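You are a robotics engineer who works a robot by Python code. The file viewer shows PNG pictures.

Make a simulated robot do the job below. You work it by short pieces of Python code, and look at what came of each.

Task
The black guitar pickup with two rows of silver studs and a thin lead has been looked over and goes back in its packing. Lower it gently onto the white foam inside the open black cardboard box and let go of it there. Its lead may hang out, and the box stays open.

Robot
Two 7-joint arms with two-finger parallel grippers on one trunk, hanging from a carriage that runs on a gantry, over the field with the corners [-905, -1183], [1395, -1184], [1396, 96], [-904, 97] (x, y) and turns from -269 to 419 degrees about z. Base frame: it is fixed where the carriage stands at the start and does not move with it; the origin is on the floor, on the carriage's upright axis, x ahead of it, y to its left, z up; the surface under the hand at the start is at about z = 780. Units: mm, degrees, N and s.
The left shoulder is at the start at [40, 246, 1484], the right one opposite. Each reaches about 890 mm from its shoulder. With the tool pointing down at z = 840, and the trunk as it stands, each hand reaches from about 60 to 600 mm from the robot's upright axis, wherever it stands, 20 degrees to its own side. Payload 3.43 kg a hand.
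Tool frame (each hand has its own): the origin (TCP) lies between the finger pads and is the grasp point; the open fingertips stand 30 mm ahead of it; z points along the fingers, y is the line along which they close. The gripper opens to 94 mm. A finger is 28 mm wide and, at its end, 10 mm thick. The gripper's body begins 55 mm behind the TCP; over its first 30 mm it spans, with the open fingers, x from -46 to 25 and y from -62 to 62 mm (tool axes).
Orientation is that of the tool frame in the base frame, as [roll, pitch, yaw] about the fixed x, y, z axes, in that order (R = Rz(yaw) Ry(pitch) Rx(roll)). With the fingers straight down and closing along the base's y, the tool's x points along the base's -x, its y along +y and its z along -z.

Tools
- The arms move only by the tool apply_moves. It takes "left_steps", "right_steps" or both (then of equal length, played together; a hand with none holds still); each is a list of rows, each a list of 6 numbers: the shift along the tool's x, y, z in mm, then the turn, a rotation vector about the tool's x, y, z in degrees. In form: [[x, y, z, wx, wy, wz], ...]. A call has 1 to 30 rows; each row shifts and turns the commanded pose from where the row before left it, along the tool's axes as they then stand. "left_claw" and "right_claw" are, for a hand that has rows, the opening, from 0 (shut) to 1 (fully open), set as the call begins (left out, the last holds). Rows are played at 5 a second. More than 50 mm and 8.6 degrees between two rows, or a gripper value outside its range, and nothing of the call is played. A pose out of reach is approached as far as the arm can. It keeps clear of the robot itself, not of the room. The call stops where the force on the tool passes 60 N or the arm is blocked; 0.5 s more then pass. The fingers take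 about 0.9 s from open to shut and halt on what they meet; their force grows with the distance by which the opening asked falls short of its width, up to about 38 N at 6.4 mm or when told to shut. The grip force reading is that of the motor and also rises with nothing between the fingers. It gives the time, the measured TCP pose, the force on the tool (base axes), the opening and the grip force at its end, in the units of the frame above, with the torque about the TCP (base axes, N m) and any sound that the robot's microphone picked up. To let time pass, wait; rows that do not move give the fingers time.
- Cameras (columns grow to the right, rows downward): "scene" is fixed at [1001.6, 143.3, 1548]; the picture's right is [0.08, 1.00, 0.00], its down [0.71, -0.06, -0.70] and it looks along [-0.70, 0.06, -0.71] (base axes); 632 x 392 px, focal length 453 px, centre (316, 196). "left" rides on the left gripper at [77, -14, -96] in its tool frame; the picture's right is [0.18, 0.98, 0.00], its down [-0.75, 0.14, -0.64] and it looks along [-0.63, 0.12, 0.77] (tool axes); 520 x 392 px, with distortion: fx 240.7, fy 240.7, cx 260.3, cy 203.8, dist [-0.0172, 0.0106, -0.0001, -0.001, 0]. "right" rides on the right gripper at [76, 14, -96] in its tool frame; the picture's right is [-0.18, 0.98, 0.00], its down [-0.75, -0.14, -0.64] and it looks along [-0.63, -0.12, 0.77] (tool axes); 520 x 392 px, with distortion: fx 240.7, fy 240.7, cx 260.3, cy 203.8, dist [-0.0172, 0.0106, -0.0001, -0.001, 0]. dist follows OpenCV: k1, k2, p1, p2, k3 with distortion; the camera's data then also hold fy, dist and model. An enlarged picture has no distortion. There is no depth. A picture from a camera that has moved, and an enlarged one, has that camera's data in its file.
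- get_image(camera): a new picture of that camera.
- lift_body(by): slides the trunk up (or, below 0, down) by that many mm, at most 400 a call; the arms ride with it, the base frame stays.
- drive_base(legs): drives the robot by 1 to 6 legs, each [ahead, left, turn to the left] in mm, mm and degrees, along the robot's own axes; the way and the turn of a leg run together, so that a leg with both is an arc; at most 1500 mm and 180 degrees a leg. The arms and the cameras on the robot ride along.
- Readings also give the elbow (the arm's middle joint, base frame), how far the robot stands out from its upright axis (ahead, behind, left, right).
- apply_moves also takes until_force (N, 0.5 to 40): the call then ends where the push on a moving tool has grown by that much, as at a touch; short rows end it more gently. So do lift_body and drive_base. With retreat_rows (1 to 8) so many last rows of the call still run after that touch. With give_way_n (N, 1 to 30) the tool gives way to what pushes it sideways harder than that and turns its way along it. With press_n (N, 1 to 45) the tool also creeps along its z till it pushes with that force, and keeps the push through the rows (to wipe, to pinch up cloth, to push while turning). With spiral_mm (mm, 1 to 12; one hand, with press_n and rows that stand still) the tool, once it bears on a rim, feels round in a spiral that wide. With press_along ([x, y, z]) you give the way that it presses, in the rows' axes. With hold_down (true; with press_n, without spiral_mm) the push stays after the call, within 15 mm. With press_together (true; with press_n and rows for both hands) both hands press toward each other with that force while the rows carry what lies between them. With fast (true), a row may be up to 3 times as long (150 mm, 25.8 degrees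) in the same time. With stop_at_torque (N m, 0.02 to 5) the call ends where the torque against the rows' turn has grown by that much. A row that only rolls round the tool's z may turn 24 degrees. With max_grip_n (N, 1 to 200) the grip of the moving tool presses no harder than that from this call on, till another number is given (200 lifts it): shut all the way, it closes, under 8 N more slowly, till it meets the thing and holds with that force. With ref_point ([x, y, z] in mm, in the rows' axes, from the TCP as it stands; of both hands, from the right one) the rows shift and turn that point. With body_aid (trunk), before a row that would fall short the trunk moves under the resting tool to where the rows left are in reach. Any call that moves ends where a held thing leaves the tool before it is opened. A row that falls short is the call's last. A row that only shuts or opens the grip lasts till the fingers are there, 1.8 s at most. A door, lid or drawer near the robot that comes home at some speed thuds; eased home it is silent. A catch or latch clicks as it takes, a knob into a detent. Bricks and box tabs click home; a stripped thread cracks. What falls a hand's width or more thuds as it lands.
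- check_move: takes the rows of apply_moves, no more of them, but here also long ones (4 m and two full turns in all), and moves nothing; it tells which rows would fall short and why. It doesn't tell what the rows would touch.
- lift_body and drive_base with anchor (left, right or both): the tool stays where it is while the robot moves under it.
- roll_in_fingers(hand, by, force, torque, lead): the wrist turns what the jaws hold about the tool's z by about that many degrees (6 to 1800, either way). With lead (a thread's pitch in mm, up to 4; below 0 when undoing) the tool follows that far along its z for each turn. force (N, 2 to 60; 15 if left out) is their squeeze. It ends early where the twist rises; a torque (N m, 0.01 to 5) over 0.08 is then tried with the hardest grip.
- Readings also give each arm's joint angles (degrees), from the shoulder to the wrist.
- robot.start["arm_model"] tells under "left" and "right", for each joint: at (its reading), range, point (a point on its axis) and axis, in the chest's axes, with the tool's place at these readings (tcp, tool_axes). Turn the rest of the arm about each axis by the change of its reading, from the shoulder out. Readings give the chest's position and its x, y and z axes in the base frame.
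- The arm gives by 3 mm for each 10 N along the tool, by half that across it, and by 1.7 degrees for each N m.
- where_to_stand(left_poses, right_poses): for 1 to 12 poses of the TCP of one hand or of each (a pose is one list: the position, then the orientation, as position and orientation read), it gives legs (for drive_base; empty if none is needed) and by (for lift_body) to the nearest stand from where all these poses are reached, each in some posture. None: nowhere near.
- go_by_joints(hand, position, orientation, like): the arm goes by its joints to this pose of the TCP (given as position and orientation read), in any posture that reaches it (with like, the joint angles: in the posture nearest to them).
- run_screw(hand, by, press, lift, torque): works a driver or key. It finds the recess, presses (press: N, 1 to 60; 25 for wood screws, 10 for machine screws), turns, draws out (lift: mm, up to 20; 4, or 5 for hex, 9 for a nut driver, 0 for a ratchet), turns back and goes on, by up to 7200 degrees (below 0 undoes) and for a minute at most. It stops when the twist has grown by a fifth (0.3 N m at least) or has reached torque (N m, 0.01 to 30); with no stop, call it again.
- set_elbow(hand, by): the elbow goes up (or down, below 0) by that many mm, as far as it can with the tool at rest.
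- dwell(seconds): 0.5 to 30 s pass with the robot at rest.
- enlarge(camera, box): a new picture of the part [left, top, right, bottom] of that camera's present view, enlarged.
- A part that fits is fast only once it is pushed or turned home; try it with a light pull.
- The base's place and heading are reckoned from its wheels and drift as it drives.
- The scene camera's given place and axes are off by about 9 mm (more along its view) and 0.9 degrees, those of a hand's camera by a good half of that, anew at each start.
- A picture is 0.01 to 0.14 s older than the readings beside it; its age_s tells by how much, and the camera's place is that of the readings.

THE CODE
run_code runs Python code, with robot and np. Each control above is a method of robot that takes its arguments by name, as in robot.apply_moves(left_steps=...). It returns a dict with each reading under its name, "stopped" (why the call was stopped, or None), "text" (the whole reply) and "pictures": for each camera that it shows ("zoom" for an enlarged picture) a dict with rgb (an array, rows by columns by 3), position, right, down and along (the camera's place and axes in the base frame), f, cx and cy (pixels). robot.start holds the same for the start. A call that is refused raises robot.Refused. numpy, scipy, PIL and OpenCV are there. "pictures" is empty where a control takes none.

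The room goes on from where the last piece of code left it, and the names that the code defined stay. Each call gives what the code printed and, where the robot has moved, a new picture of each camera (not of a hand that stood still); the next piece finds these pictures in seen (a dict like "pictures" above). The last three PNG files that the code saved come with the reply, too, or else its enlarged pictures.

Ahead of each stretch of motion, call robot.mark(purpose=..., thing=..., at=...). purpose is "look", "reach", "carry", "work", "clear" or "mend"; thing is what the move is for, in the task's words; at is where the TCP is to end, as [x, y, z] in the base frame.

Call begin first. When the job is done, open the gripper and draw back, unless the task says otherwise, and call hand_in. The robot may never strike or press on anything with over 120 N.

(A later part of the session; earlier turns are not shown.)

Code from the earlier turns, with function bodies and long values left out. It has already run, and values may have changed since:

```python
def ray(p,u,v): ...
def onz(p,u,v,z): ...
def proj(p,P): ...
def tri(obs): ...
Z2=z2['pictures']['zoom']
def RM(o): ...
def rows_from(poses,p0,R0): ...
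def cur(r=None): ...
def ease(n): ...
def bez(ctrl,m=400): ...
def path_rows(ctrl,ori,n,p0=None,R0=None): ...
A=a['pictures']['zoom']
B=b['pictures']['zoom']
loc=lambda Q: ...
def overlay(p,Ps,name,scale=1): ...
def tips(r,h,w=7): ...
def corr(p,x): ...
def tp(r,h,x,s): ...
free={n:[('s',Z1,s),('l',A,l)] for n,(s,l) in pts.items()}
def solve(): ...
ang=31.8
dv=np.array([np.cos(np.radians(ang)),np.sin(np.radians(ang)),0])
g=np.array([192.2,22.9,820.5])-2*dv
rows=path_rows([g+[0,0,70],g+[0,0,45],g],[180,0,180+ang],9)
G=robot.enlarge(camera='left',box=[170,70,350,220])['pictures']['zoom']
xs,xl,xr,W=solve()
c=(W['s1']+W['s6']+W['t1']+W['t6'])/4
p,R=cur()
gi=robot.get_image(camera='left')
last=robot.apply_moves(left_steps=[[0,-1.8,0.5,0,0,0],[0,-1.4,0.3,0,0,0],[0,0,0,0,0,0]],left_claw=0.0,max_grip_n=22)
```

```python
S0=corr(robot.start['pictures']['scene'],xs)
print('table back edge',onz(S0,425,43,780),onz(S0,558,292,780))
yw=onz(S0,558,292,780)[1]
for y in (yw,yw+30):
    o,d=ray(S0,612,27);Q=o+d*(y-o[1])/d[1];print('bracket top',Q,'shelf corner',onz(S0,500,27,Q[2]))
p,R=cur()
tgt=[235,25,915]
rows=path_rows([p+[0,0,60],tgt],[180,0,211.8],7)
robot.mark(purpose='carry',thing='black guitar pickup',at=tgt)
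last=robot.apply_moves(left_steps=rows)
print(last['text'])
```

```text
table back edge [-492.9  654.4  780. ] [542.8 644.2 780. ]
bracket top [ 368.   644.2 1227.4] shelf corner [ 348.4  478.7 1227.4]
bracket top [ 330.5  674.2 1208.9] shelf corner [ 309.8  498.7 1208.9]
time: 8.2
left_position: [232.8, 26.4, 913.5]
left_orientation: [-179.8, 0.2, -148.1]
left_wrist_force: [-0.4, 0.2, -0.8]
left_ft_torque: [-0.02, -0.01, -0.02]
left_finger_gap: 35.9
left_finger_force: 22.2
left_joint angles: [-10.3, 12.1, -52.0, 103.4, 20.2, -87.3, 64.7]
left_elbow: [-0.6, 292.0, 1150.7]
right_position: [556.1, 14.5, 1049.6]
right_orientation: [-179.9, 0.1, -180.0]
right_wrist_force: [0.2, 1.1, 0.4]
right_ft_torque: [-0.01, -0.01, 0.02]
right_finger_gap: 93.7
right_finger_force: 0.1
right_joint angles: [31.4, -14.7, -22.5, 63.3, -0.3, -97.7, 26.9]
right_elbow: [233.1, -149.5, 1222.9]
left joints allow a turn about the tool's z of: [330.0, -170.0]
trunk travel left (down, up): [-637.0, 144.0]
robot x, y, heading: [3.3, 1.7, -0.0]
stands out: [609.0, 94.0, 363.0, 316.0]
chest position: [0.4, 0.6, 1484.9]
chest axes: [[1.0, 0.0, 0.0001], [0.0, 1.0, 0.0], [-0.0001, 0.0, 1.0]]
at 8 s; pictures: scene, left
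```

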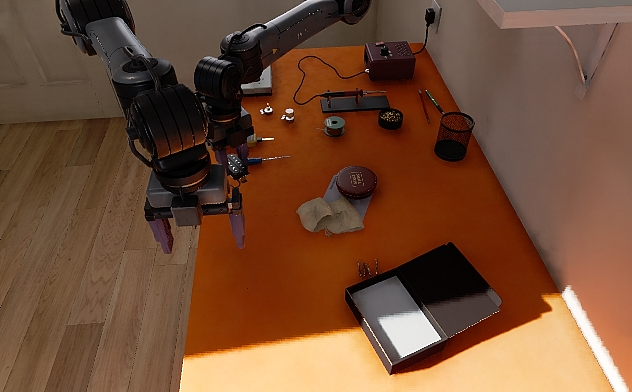

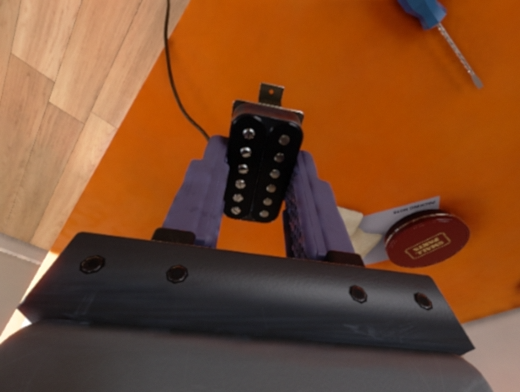

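```python
robot.mark(purpose='carry',thing='black guitar pickup',at=[533,26,914])
last=robot.drive_base(legs=[[300,0,0]])
print(last['text'])
r4=last
```

```text
time: 10.6
left_position: [534.2, 23.7, 913.8]
left_orientation: [-179.9, 0.2, -148.4]
left_wrist_force: [-0.2, 0.0, -0.6]
left_ft_torque: [-0.01, 0.03, -0.01]
left_finger_gap: 35.9
left_finger_force: 21.9
left_joint angles: [-10.3, 12.2, -52.1, 103.4, 20.3, -87.3, 64.7]
left_elbow: [300.0, 293.8, 1149.6]
right_position: [858.9, 10.8, 1050.6]
right_orientation: [180.0, 0.0, 179.6]
right_wrist_force: [0.0, 0.1, 0.1]
right_ft_torque: [0.01, 0.0, 0.0]
right_finger_gap: 93.7
right_finger_force: 0.0
right_joint angles: [31.4, -14.7, -22.5, 63.3, -0.3, -97.7, 26.9]
right_elbow: [537.5, -150.8, 1221.7]
trunk travel left (down, up): [-637.0, 144.0]
robot x, y, heading: [302.1, -0.5, -0.7]
stands out: [609.0, 94.0, 364.0, 316.0]
chest position: [301.3, -0.8, 1484.7]
chest axes: [[1.0, -0.0063, 0.0001], [0.0063, 1.0, 0.0], [-0.0001, 0.0, 1.0]]
at 11 s; pictures: scene, right, left
```

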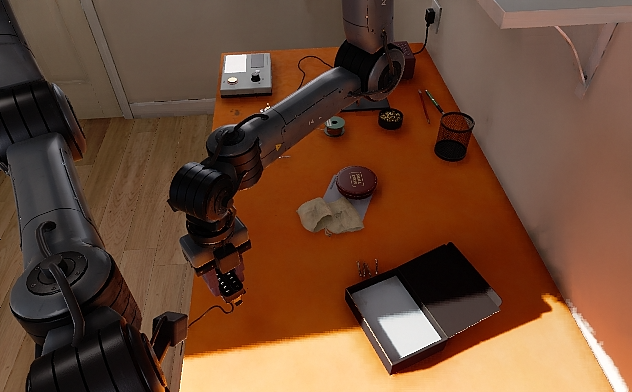

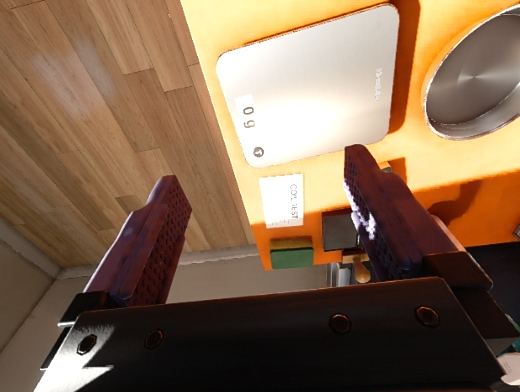

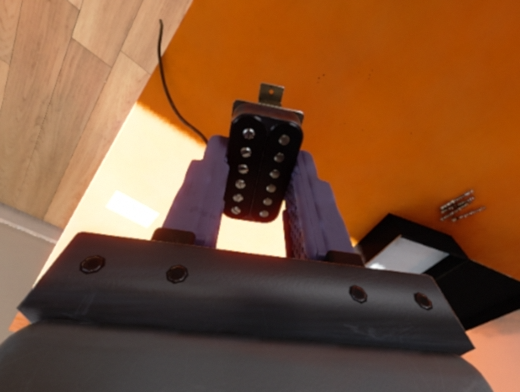

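```python
tgt=[578,312,885]
rows=path_rows([[560,180,922],[578,305,915],tgt],[180,0,199.7],14)
print(robot.check_move(left_steps=rows)['text'])
robot.mark(purpose='carry',thing='black guitar pickup',at=tgt)
last=robot.apply_moves(left_steps=rows)
print(last['text'])
r5=last
I=robot.enlarge(camera='scene',box=[250,220,510,390])['pictures']['zoom']
J=robot.enlarge(camera='left',box=[120,0,440,240])['pictures']['zoom']
```

```text
every row is in reach
time: 13.8
left_position: [578.4, 313.0, 884.2]
left_orientation: [180.0, -0.2, -160.2]
left_wrist_force: [0.0, 0.7, -1.5]
left_ft_torque: [0.0, 0.03, 0.03]
left_finger_gap: 35.9
left_finger_force: 22.2
left_joint angles: [-22.8, -5.6, 15.8, 104.6, -6.9, -81.1, 10.2]
left_elbow: [238.1, 222.0, 1161.8]
right_position: [859.2, 10.7, 1050.4]
right_orientation: [180.0, 0.0, 179.6]
right_wrist_force: [-0.5, 0.5, 0.3]
right_ft_torque: [0.01, 0.01, -0.02]
right_finger_gap: 93.7
right_finger_force: 0.1
right_joint angles: [31.4, -14.7, -22.5, 63.3, -0.3, -97.7, 26.9]
right_elbow: [533.5, -149.5, 1222.9]
left joints allow a turn about the tool's z of: [300.0, -100.0]
trunk travel left (down, up): [-637.0, 144.0]
robot x, y, heading: [302.6, -0.5, -0.7]
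stands out: [609.0, 133.0, 369.0, 316.0]
chest position: [301.7, -0.8, 1484.7]
chest axes: [[1.0, -0.0063, -0.0001], [0.0063, 1.0, 0.0], [0.0001, 0.0, 1.0]]
at 14 s; pictures: scene, left, 035_zoom.png, 036_zoom.png
```

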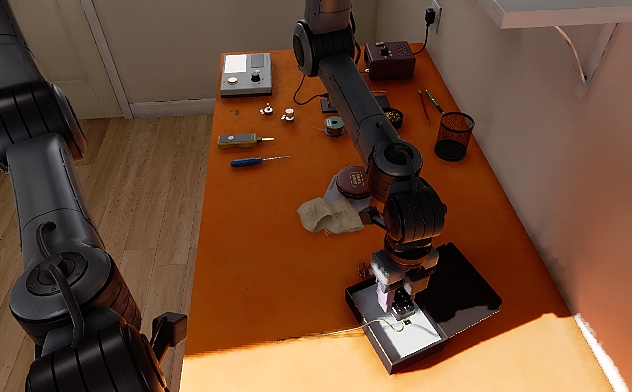

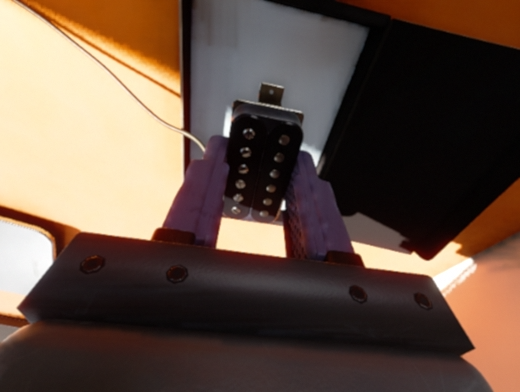

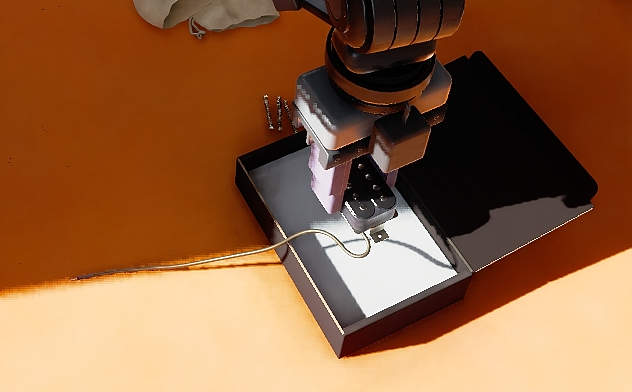

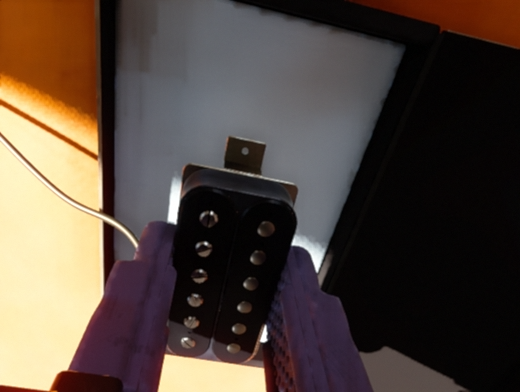

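```python
Jc=corr(J,xl);Z2c=corr(Z2,xs);Ic=corr(I,xs)
print('foam b',tri([(Z2c,243,116),(Jc,405,45)]))
print('rim b',tri([(Z2c,246,95),(Jc,441,31)]))
p,R=cur()
for z in (795,800,805):
    print(z,[R.inv().apply(onz(Jc,u,v,z)-p) for u,v in [(405,45),(245,2),(116,20),(116,200),(325,250)]],[R.inv().apply(onz(Z2c,u,v,z)-p) for u,v in [(243,116),(357,275)]])
print('rim now',[onz(Ic,u,v,820) for u,v in [(238,157),(343,335),(473,273)]],[onz(Z2c,u,v,820) for u,v in [(116,148),(233,341),(374,272)]])
```

```text
foam b (array([491.5, 336.8, 803.6]), [0.9, 0.9])
rim b (array([485.4, 338. , 822. ]), [0.6, 0.6])
795 [array([73.3, 56. , 89.5]), array([74.1, -6.8, 89.5]), array([ 60.2, -52.8,  89.4]), array([ -8.9, -52.4,  89.2]), array([-15.3,  56. ,  89.1])] [array([78.2, 55. , 89.5]), array([-68.7,  55.5,  89. ])]
800 [array([73.3, 54.1, 84.5]), array([74.1, -7. , 84.5]), array([ 60.5, -51.7,  84.4]), array([ -6.7, -51.3,  84.2]), array([-12.9,  54.2,  84.2])] [array([75.4, 52.6, 84.5]), array([-70.4,  53.1,  84. ])]
805 [array([73.3, 52.3, 79.5]), array([74. , -7.1, 79.5]), array([ 60.9, -50.6,  79.4]), array([ -4.5, -50.2,  79.2]), array([-10.5,  52.4,  79.2])] [array([72.7, 50.3, 79.5]), array([-72.2,  50.8,  78.9])]
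rim now [array([520.8, 233.9, 820. ]), array([674. , 287.6, 820. ]), array([636.7, 391.9, 820. ])] [array([521.7, 233.3, 820. ]), array([673.4, 288.5, 820. ]), array([635.3, 392.1, 820. ])]
at 14 s; pictures: none, as the robot has not moved
```

```python
steps=[3,5,5,5,5,4,3,2.5,2,1.5]+[1]*11
robot.mark(purpose='carry',thing='black guitar pickup',at=[578,313,845])
last=robot.apply_moves(left_steps=[[0,0,s,0,0,0] for s in steps],until_force=3)
print(last['text'])
I2=robot.enlarge(camera='scene',box=[330,265,470,380])['pictures']['zoom']
J2=robot.enlarge(camera='left',box=[160,70,360,230])['pictures']['zoom']
```

```text
time: 18.2
left_position: [578.8, 310.5, 841.7]
left_orientation: [180.0, -0.2, -160.2]
left_wrist_force: [-0.8, 0.2, -1.3]
left_ft_torque: [-0.02, -0.01, 0.02]
left_finger_gap: 35.9
left_finger_force: 22.0
left_joint angles: [-21.0, -4.0, 14.6, 96.0, -5.8, -74.7, 10.7]
left_elbow: [251.1, 230.9, 1159.2]
right_position: [859.3, 10.7, 1050.5]
right_orientation: [180.0, 0.0, 179.6]
right_wrist_force: [-0.5, -0.3, -0.2]
right_ft_torque: [-0.01, 0.0, -0.03]
right_finger_gap: 93.7
right_finger_force: 0.0
right_joint angles: [31.4, -14.7, -22.5, 63.3, -0.3, -97.7, 26.9]
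right_elbow: [533.5, -149.5, 1222.9]
left joints allow a turn about the tool's z of: [300.0, -50.0]
trunk travel left (down, up): [-637.0, 144.0]
robot x, y, heading: [302.6, -0.5, -0.7]
stands out: [609.0, 125.0, 368.0, 316.0]
chest position: [301.7, -0.8, 1484.7]
chest axes: [[1.0, -0.0063, 0.0], [0.0063, 1.0, 0.0], [0.0, 0.0, 1.0]]
stopped in row 19 (left hand): the force on the tool changed by as much as was asked; the commanded pose now lies on the row's line, as far along as the tool got
at 18 s; pictures: scene, left, 039_zoom.png, 040_zoom.png
```

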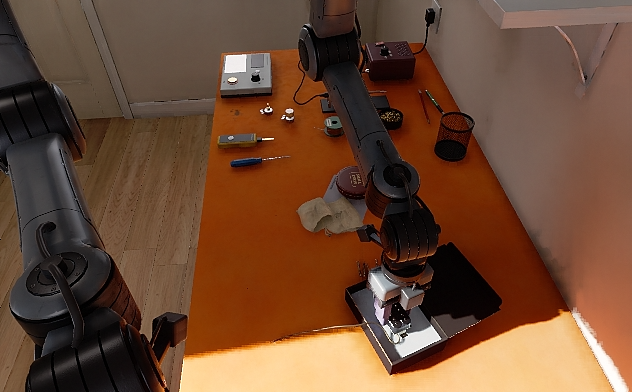

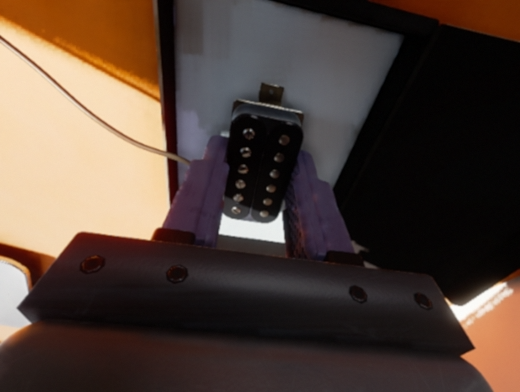

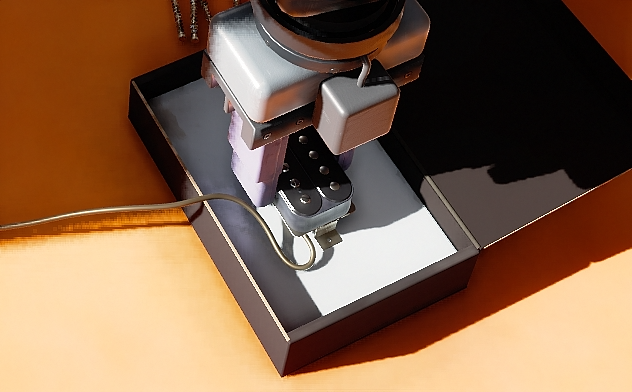

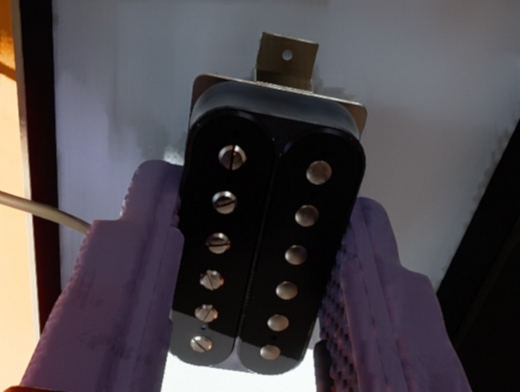

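```python
K1=robot.enlarge(camera='scene',box=[385,318,425,348])['pictures']['zoom']
K2=robot.enlarge(camera='left',box=[235,70,310,125])['pictures']['zoom']
L3=corr(seen['left'],xl)
print('foam b',tri([(L3,403,37),(Jc,405,45)]),tri([(Z2c,243,116),(L3,403,37)]))
r=robot.dwell(seconds=0.5);print(r['left_wrist_force'],r['left_position'])
```

```text
foam b (array([491.4, 339.9, 798.2]), [0.9, 0.9]) (array([494.1, 335.4, 807.4]), [0.5, 0.5])
[-1.0, -0.5, 0.4] [578.8, 310.6, 841.7]
at 19 s; pictures: scene, 042_zoom.png, 043_zoom.png
```

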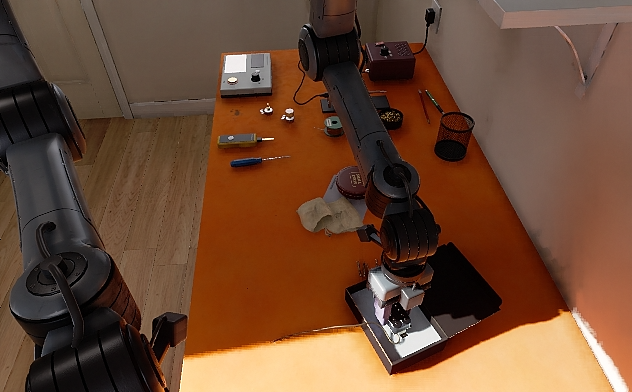

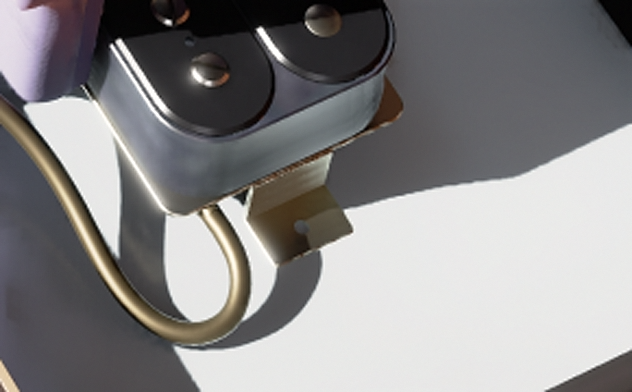

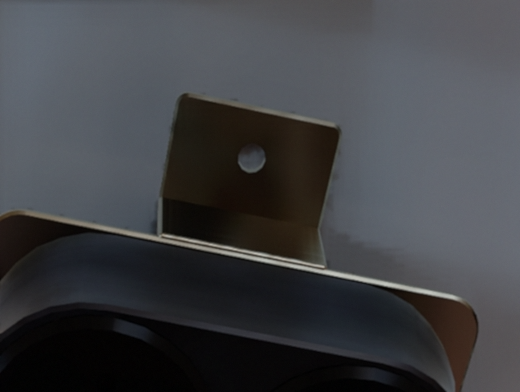

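```python
robot.mark(purpose='clear',thing='black guitar pickup',at=[579,311,975])
last=robot.apply_moves(left_steps=[[0,0,0,0,0,0]]*2,left_claw=0.51)
print(last['left_finger_gap'],last['left_finger_force'],last['stopped'])
if last['left_finger_gap']>44:
    e=np.diff(np.r_[0,ease(8)])*133
    last=robot.apply_moves(left_steps=[[0,0,-float(s),0,0,0] for s in e])
print(last['text'])
M1=robot.enlarge(camera='scene',box=[330,265,470,380])['pictures']['zoom']
M2=robot.enlarge(camera='left',box=[160,0,380,200])['pictures']['zoom']
M3=robot.enlarge(camera='scene',box=[190,100,400,290])['pictures']['zoom']
```

```text
47.7 0.1 None
time: 21.3
left_position: [579.9, 311.5, 975.2]
left_orientation: [180.0, -0.1, -160.2]
left_wrist_force: [-0.9, -0.6, -0.4]
left_ft_torque: [0.04, -0.01, -0.02]
left_finger_gap: 47.7
left_finger_force: 0.1
left_joint angles: [-23.9, -8.6, 17.1, 120.3, -7.3, -95.1, 8.3]
left_elbow: [233.8, 205.0, 1164.4]
right_position: [859.4, 10.8, 1050.5]
right_orientation: [180.0, 0.0, 179.6]
right_wrist_force: [1.0, -0.1, 0.7]
right_ft_torque: [0.03, 0.01, 0.0]
right_finger_gap: 93.7
right_finger_force: 0.1
right_joint angles: [31.4, -14.7, -22.5, 63.3, -0.3, -97.7, 26.9]
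right_elbow: [533.5, -149.5, 1222.9]
left joints allow a turn about the tool's z of: [30.0, -210.0]
trunk travel left (down, up): [-637.0, 144.0]
robot x, y, heading: [302.6, -0.5, -0.7]
stands out: [609.0, 140.0, 368.0, 316.0]
chest position: [301.7, -0.8, 1484.7]
chest axes: [[1.0, -0.0063, 0.0], [0.0063, 1.0, 0.0], [0.0, 0.0, 1.0]]
at 21 s; pictures: scene, left, 048_zoom.png, 049_zoom.png, 050_zoom.png
```

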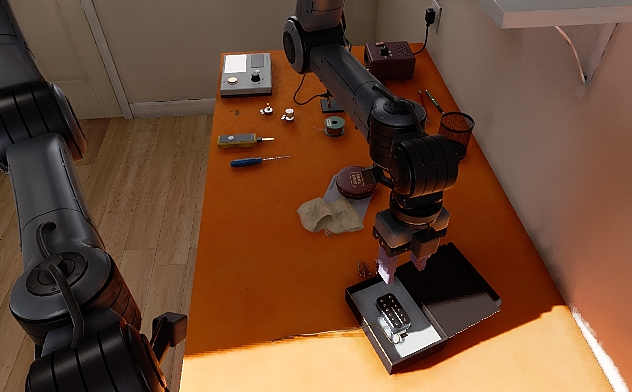

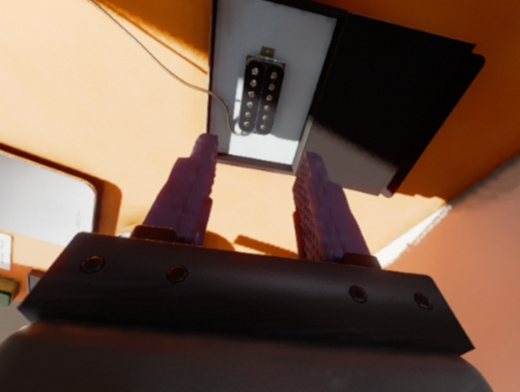

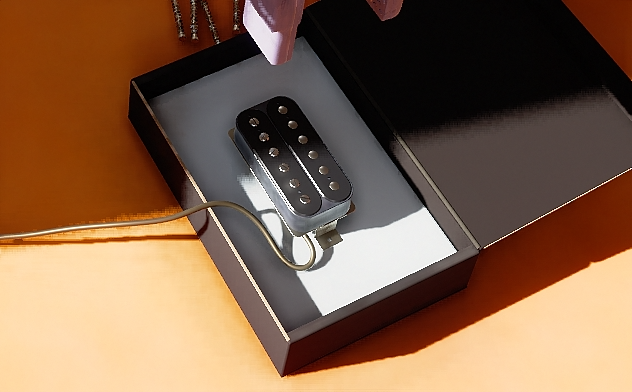

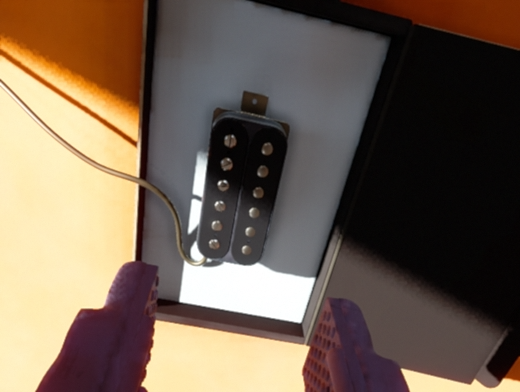

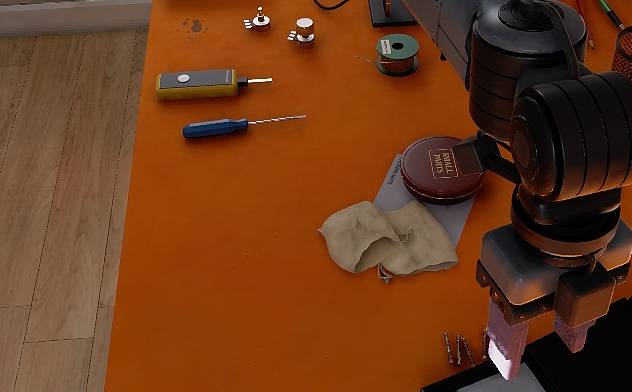

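Request:
hand_in()

```text
Handed in.
```

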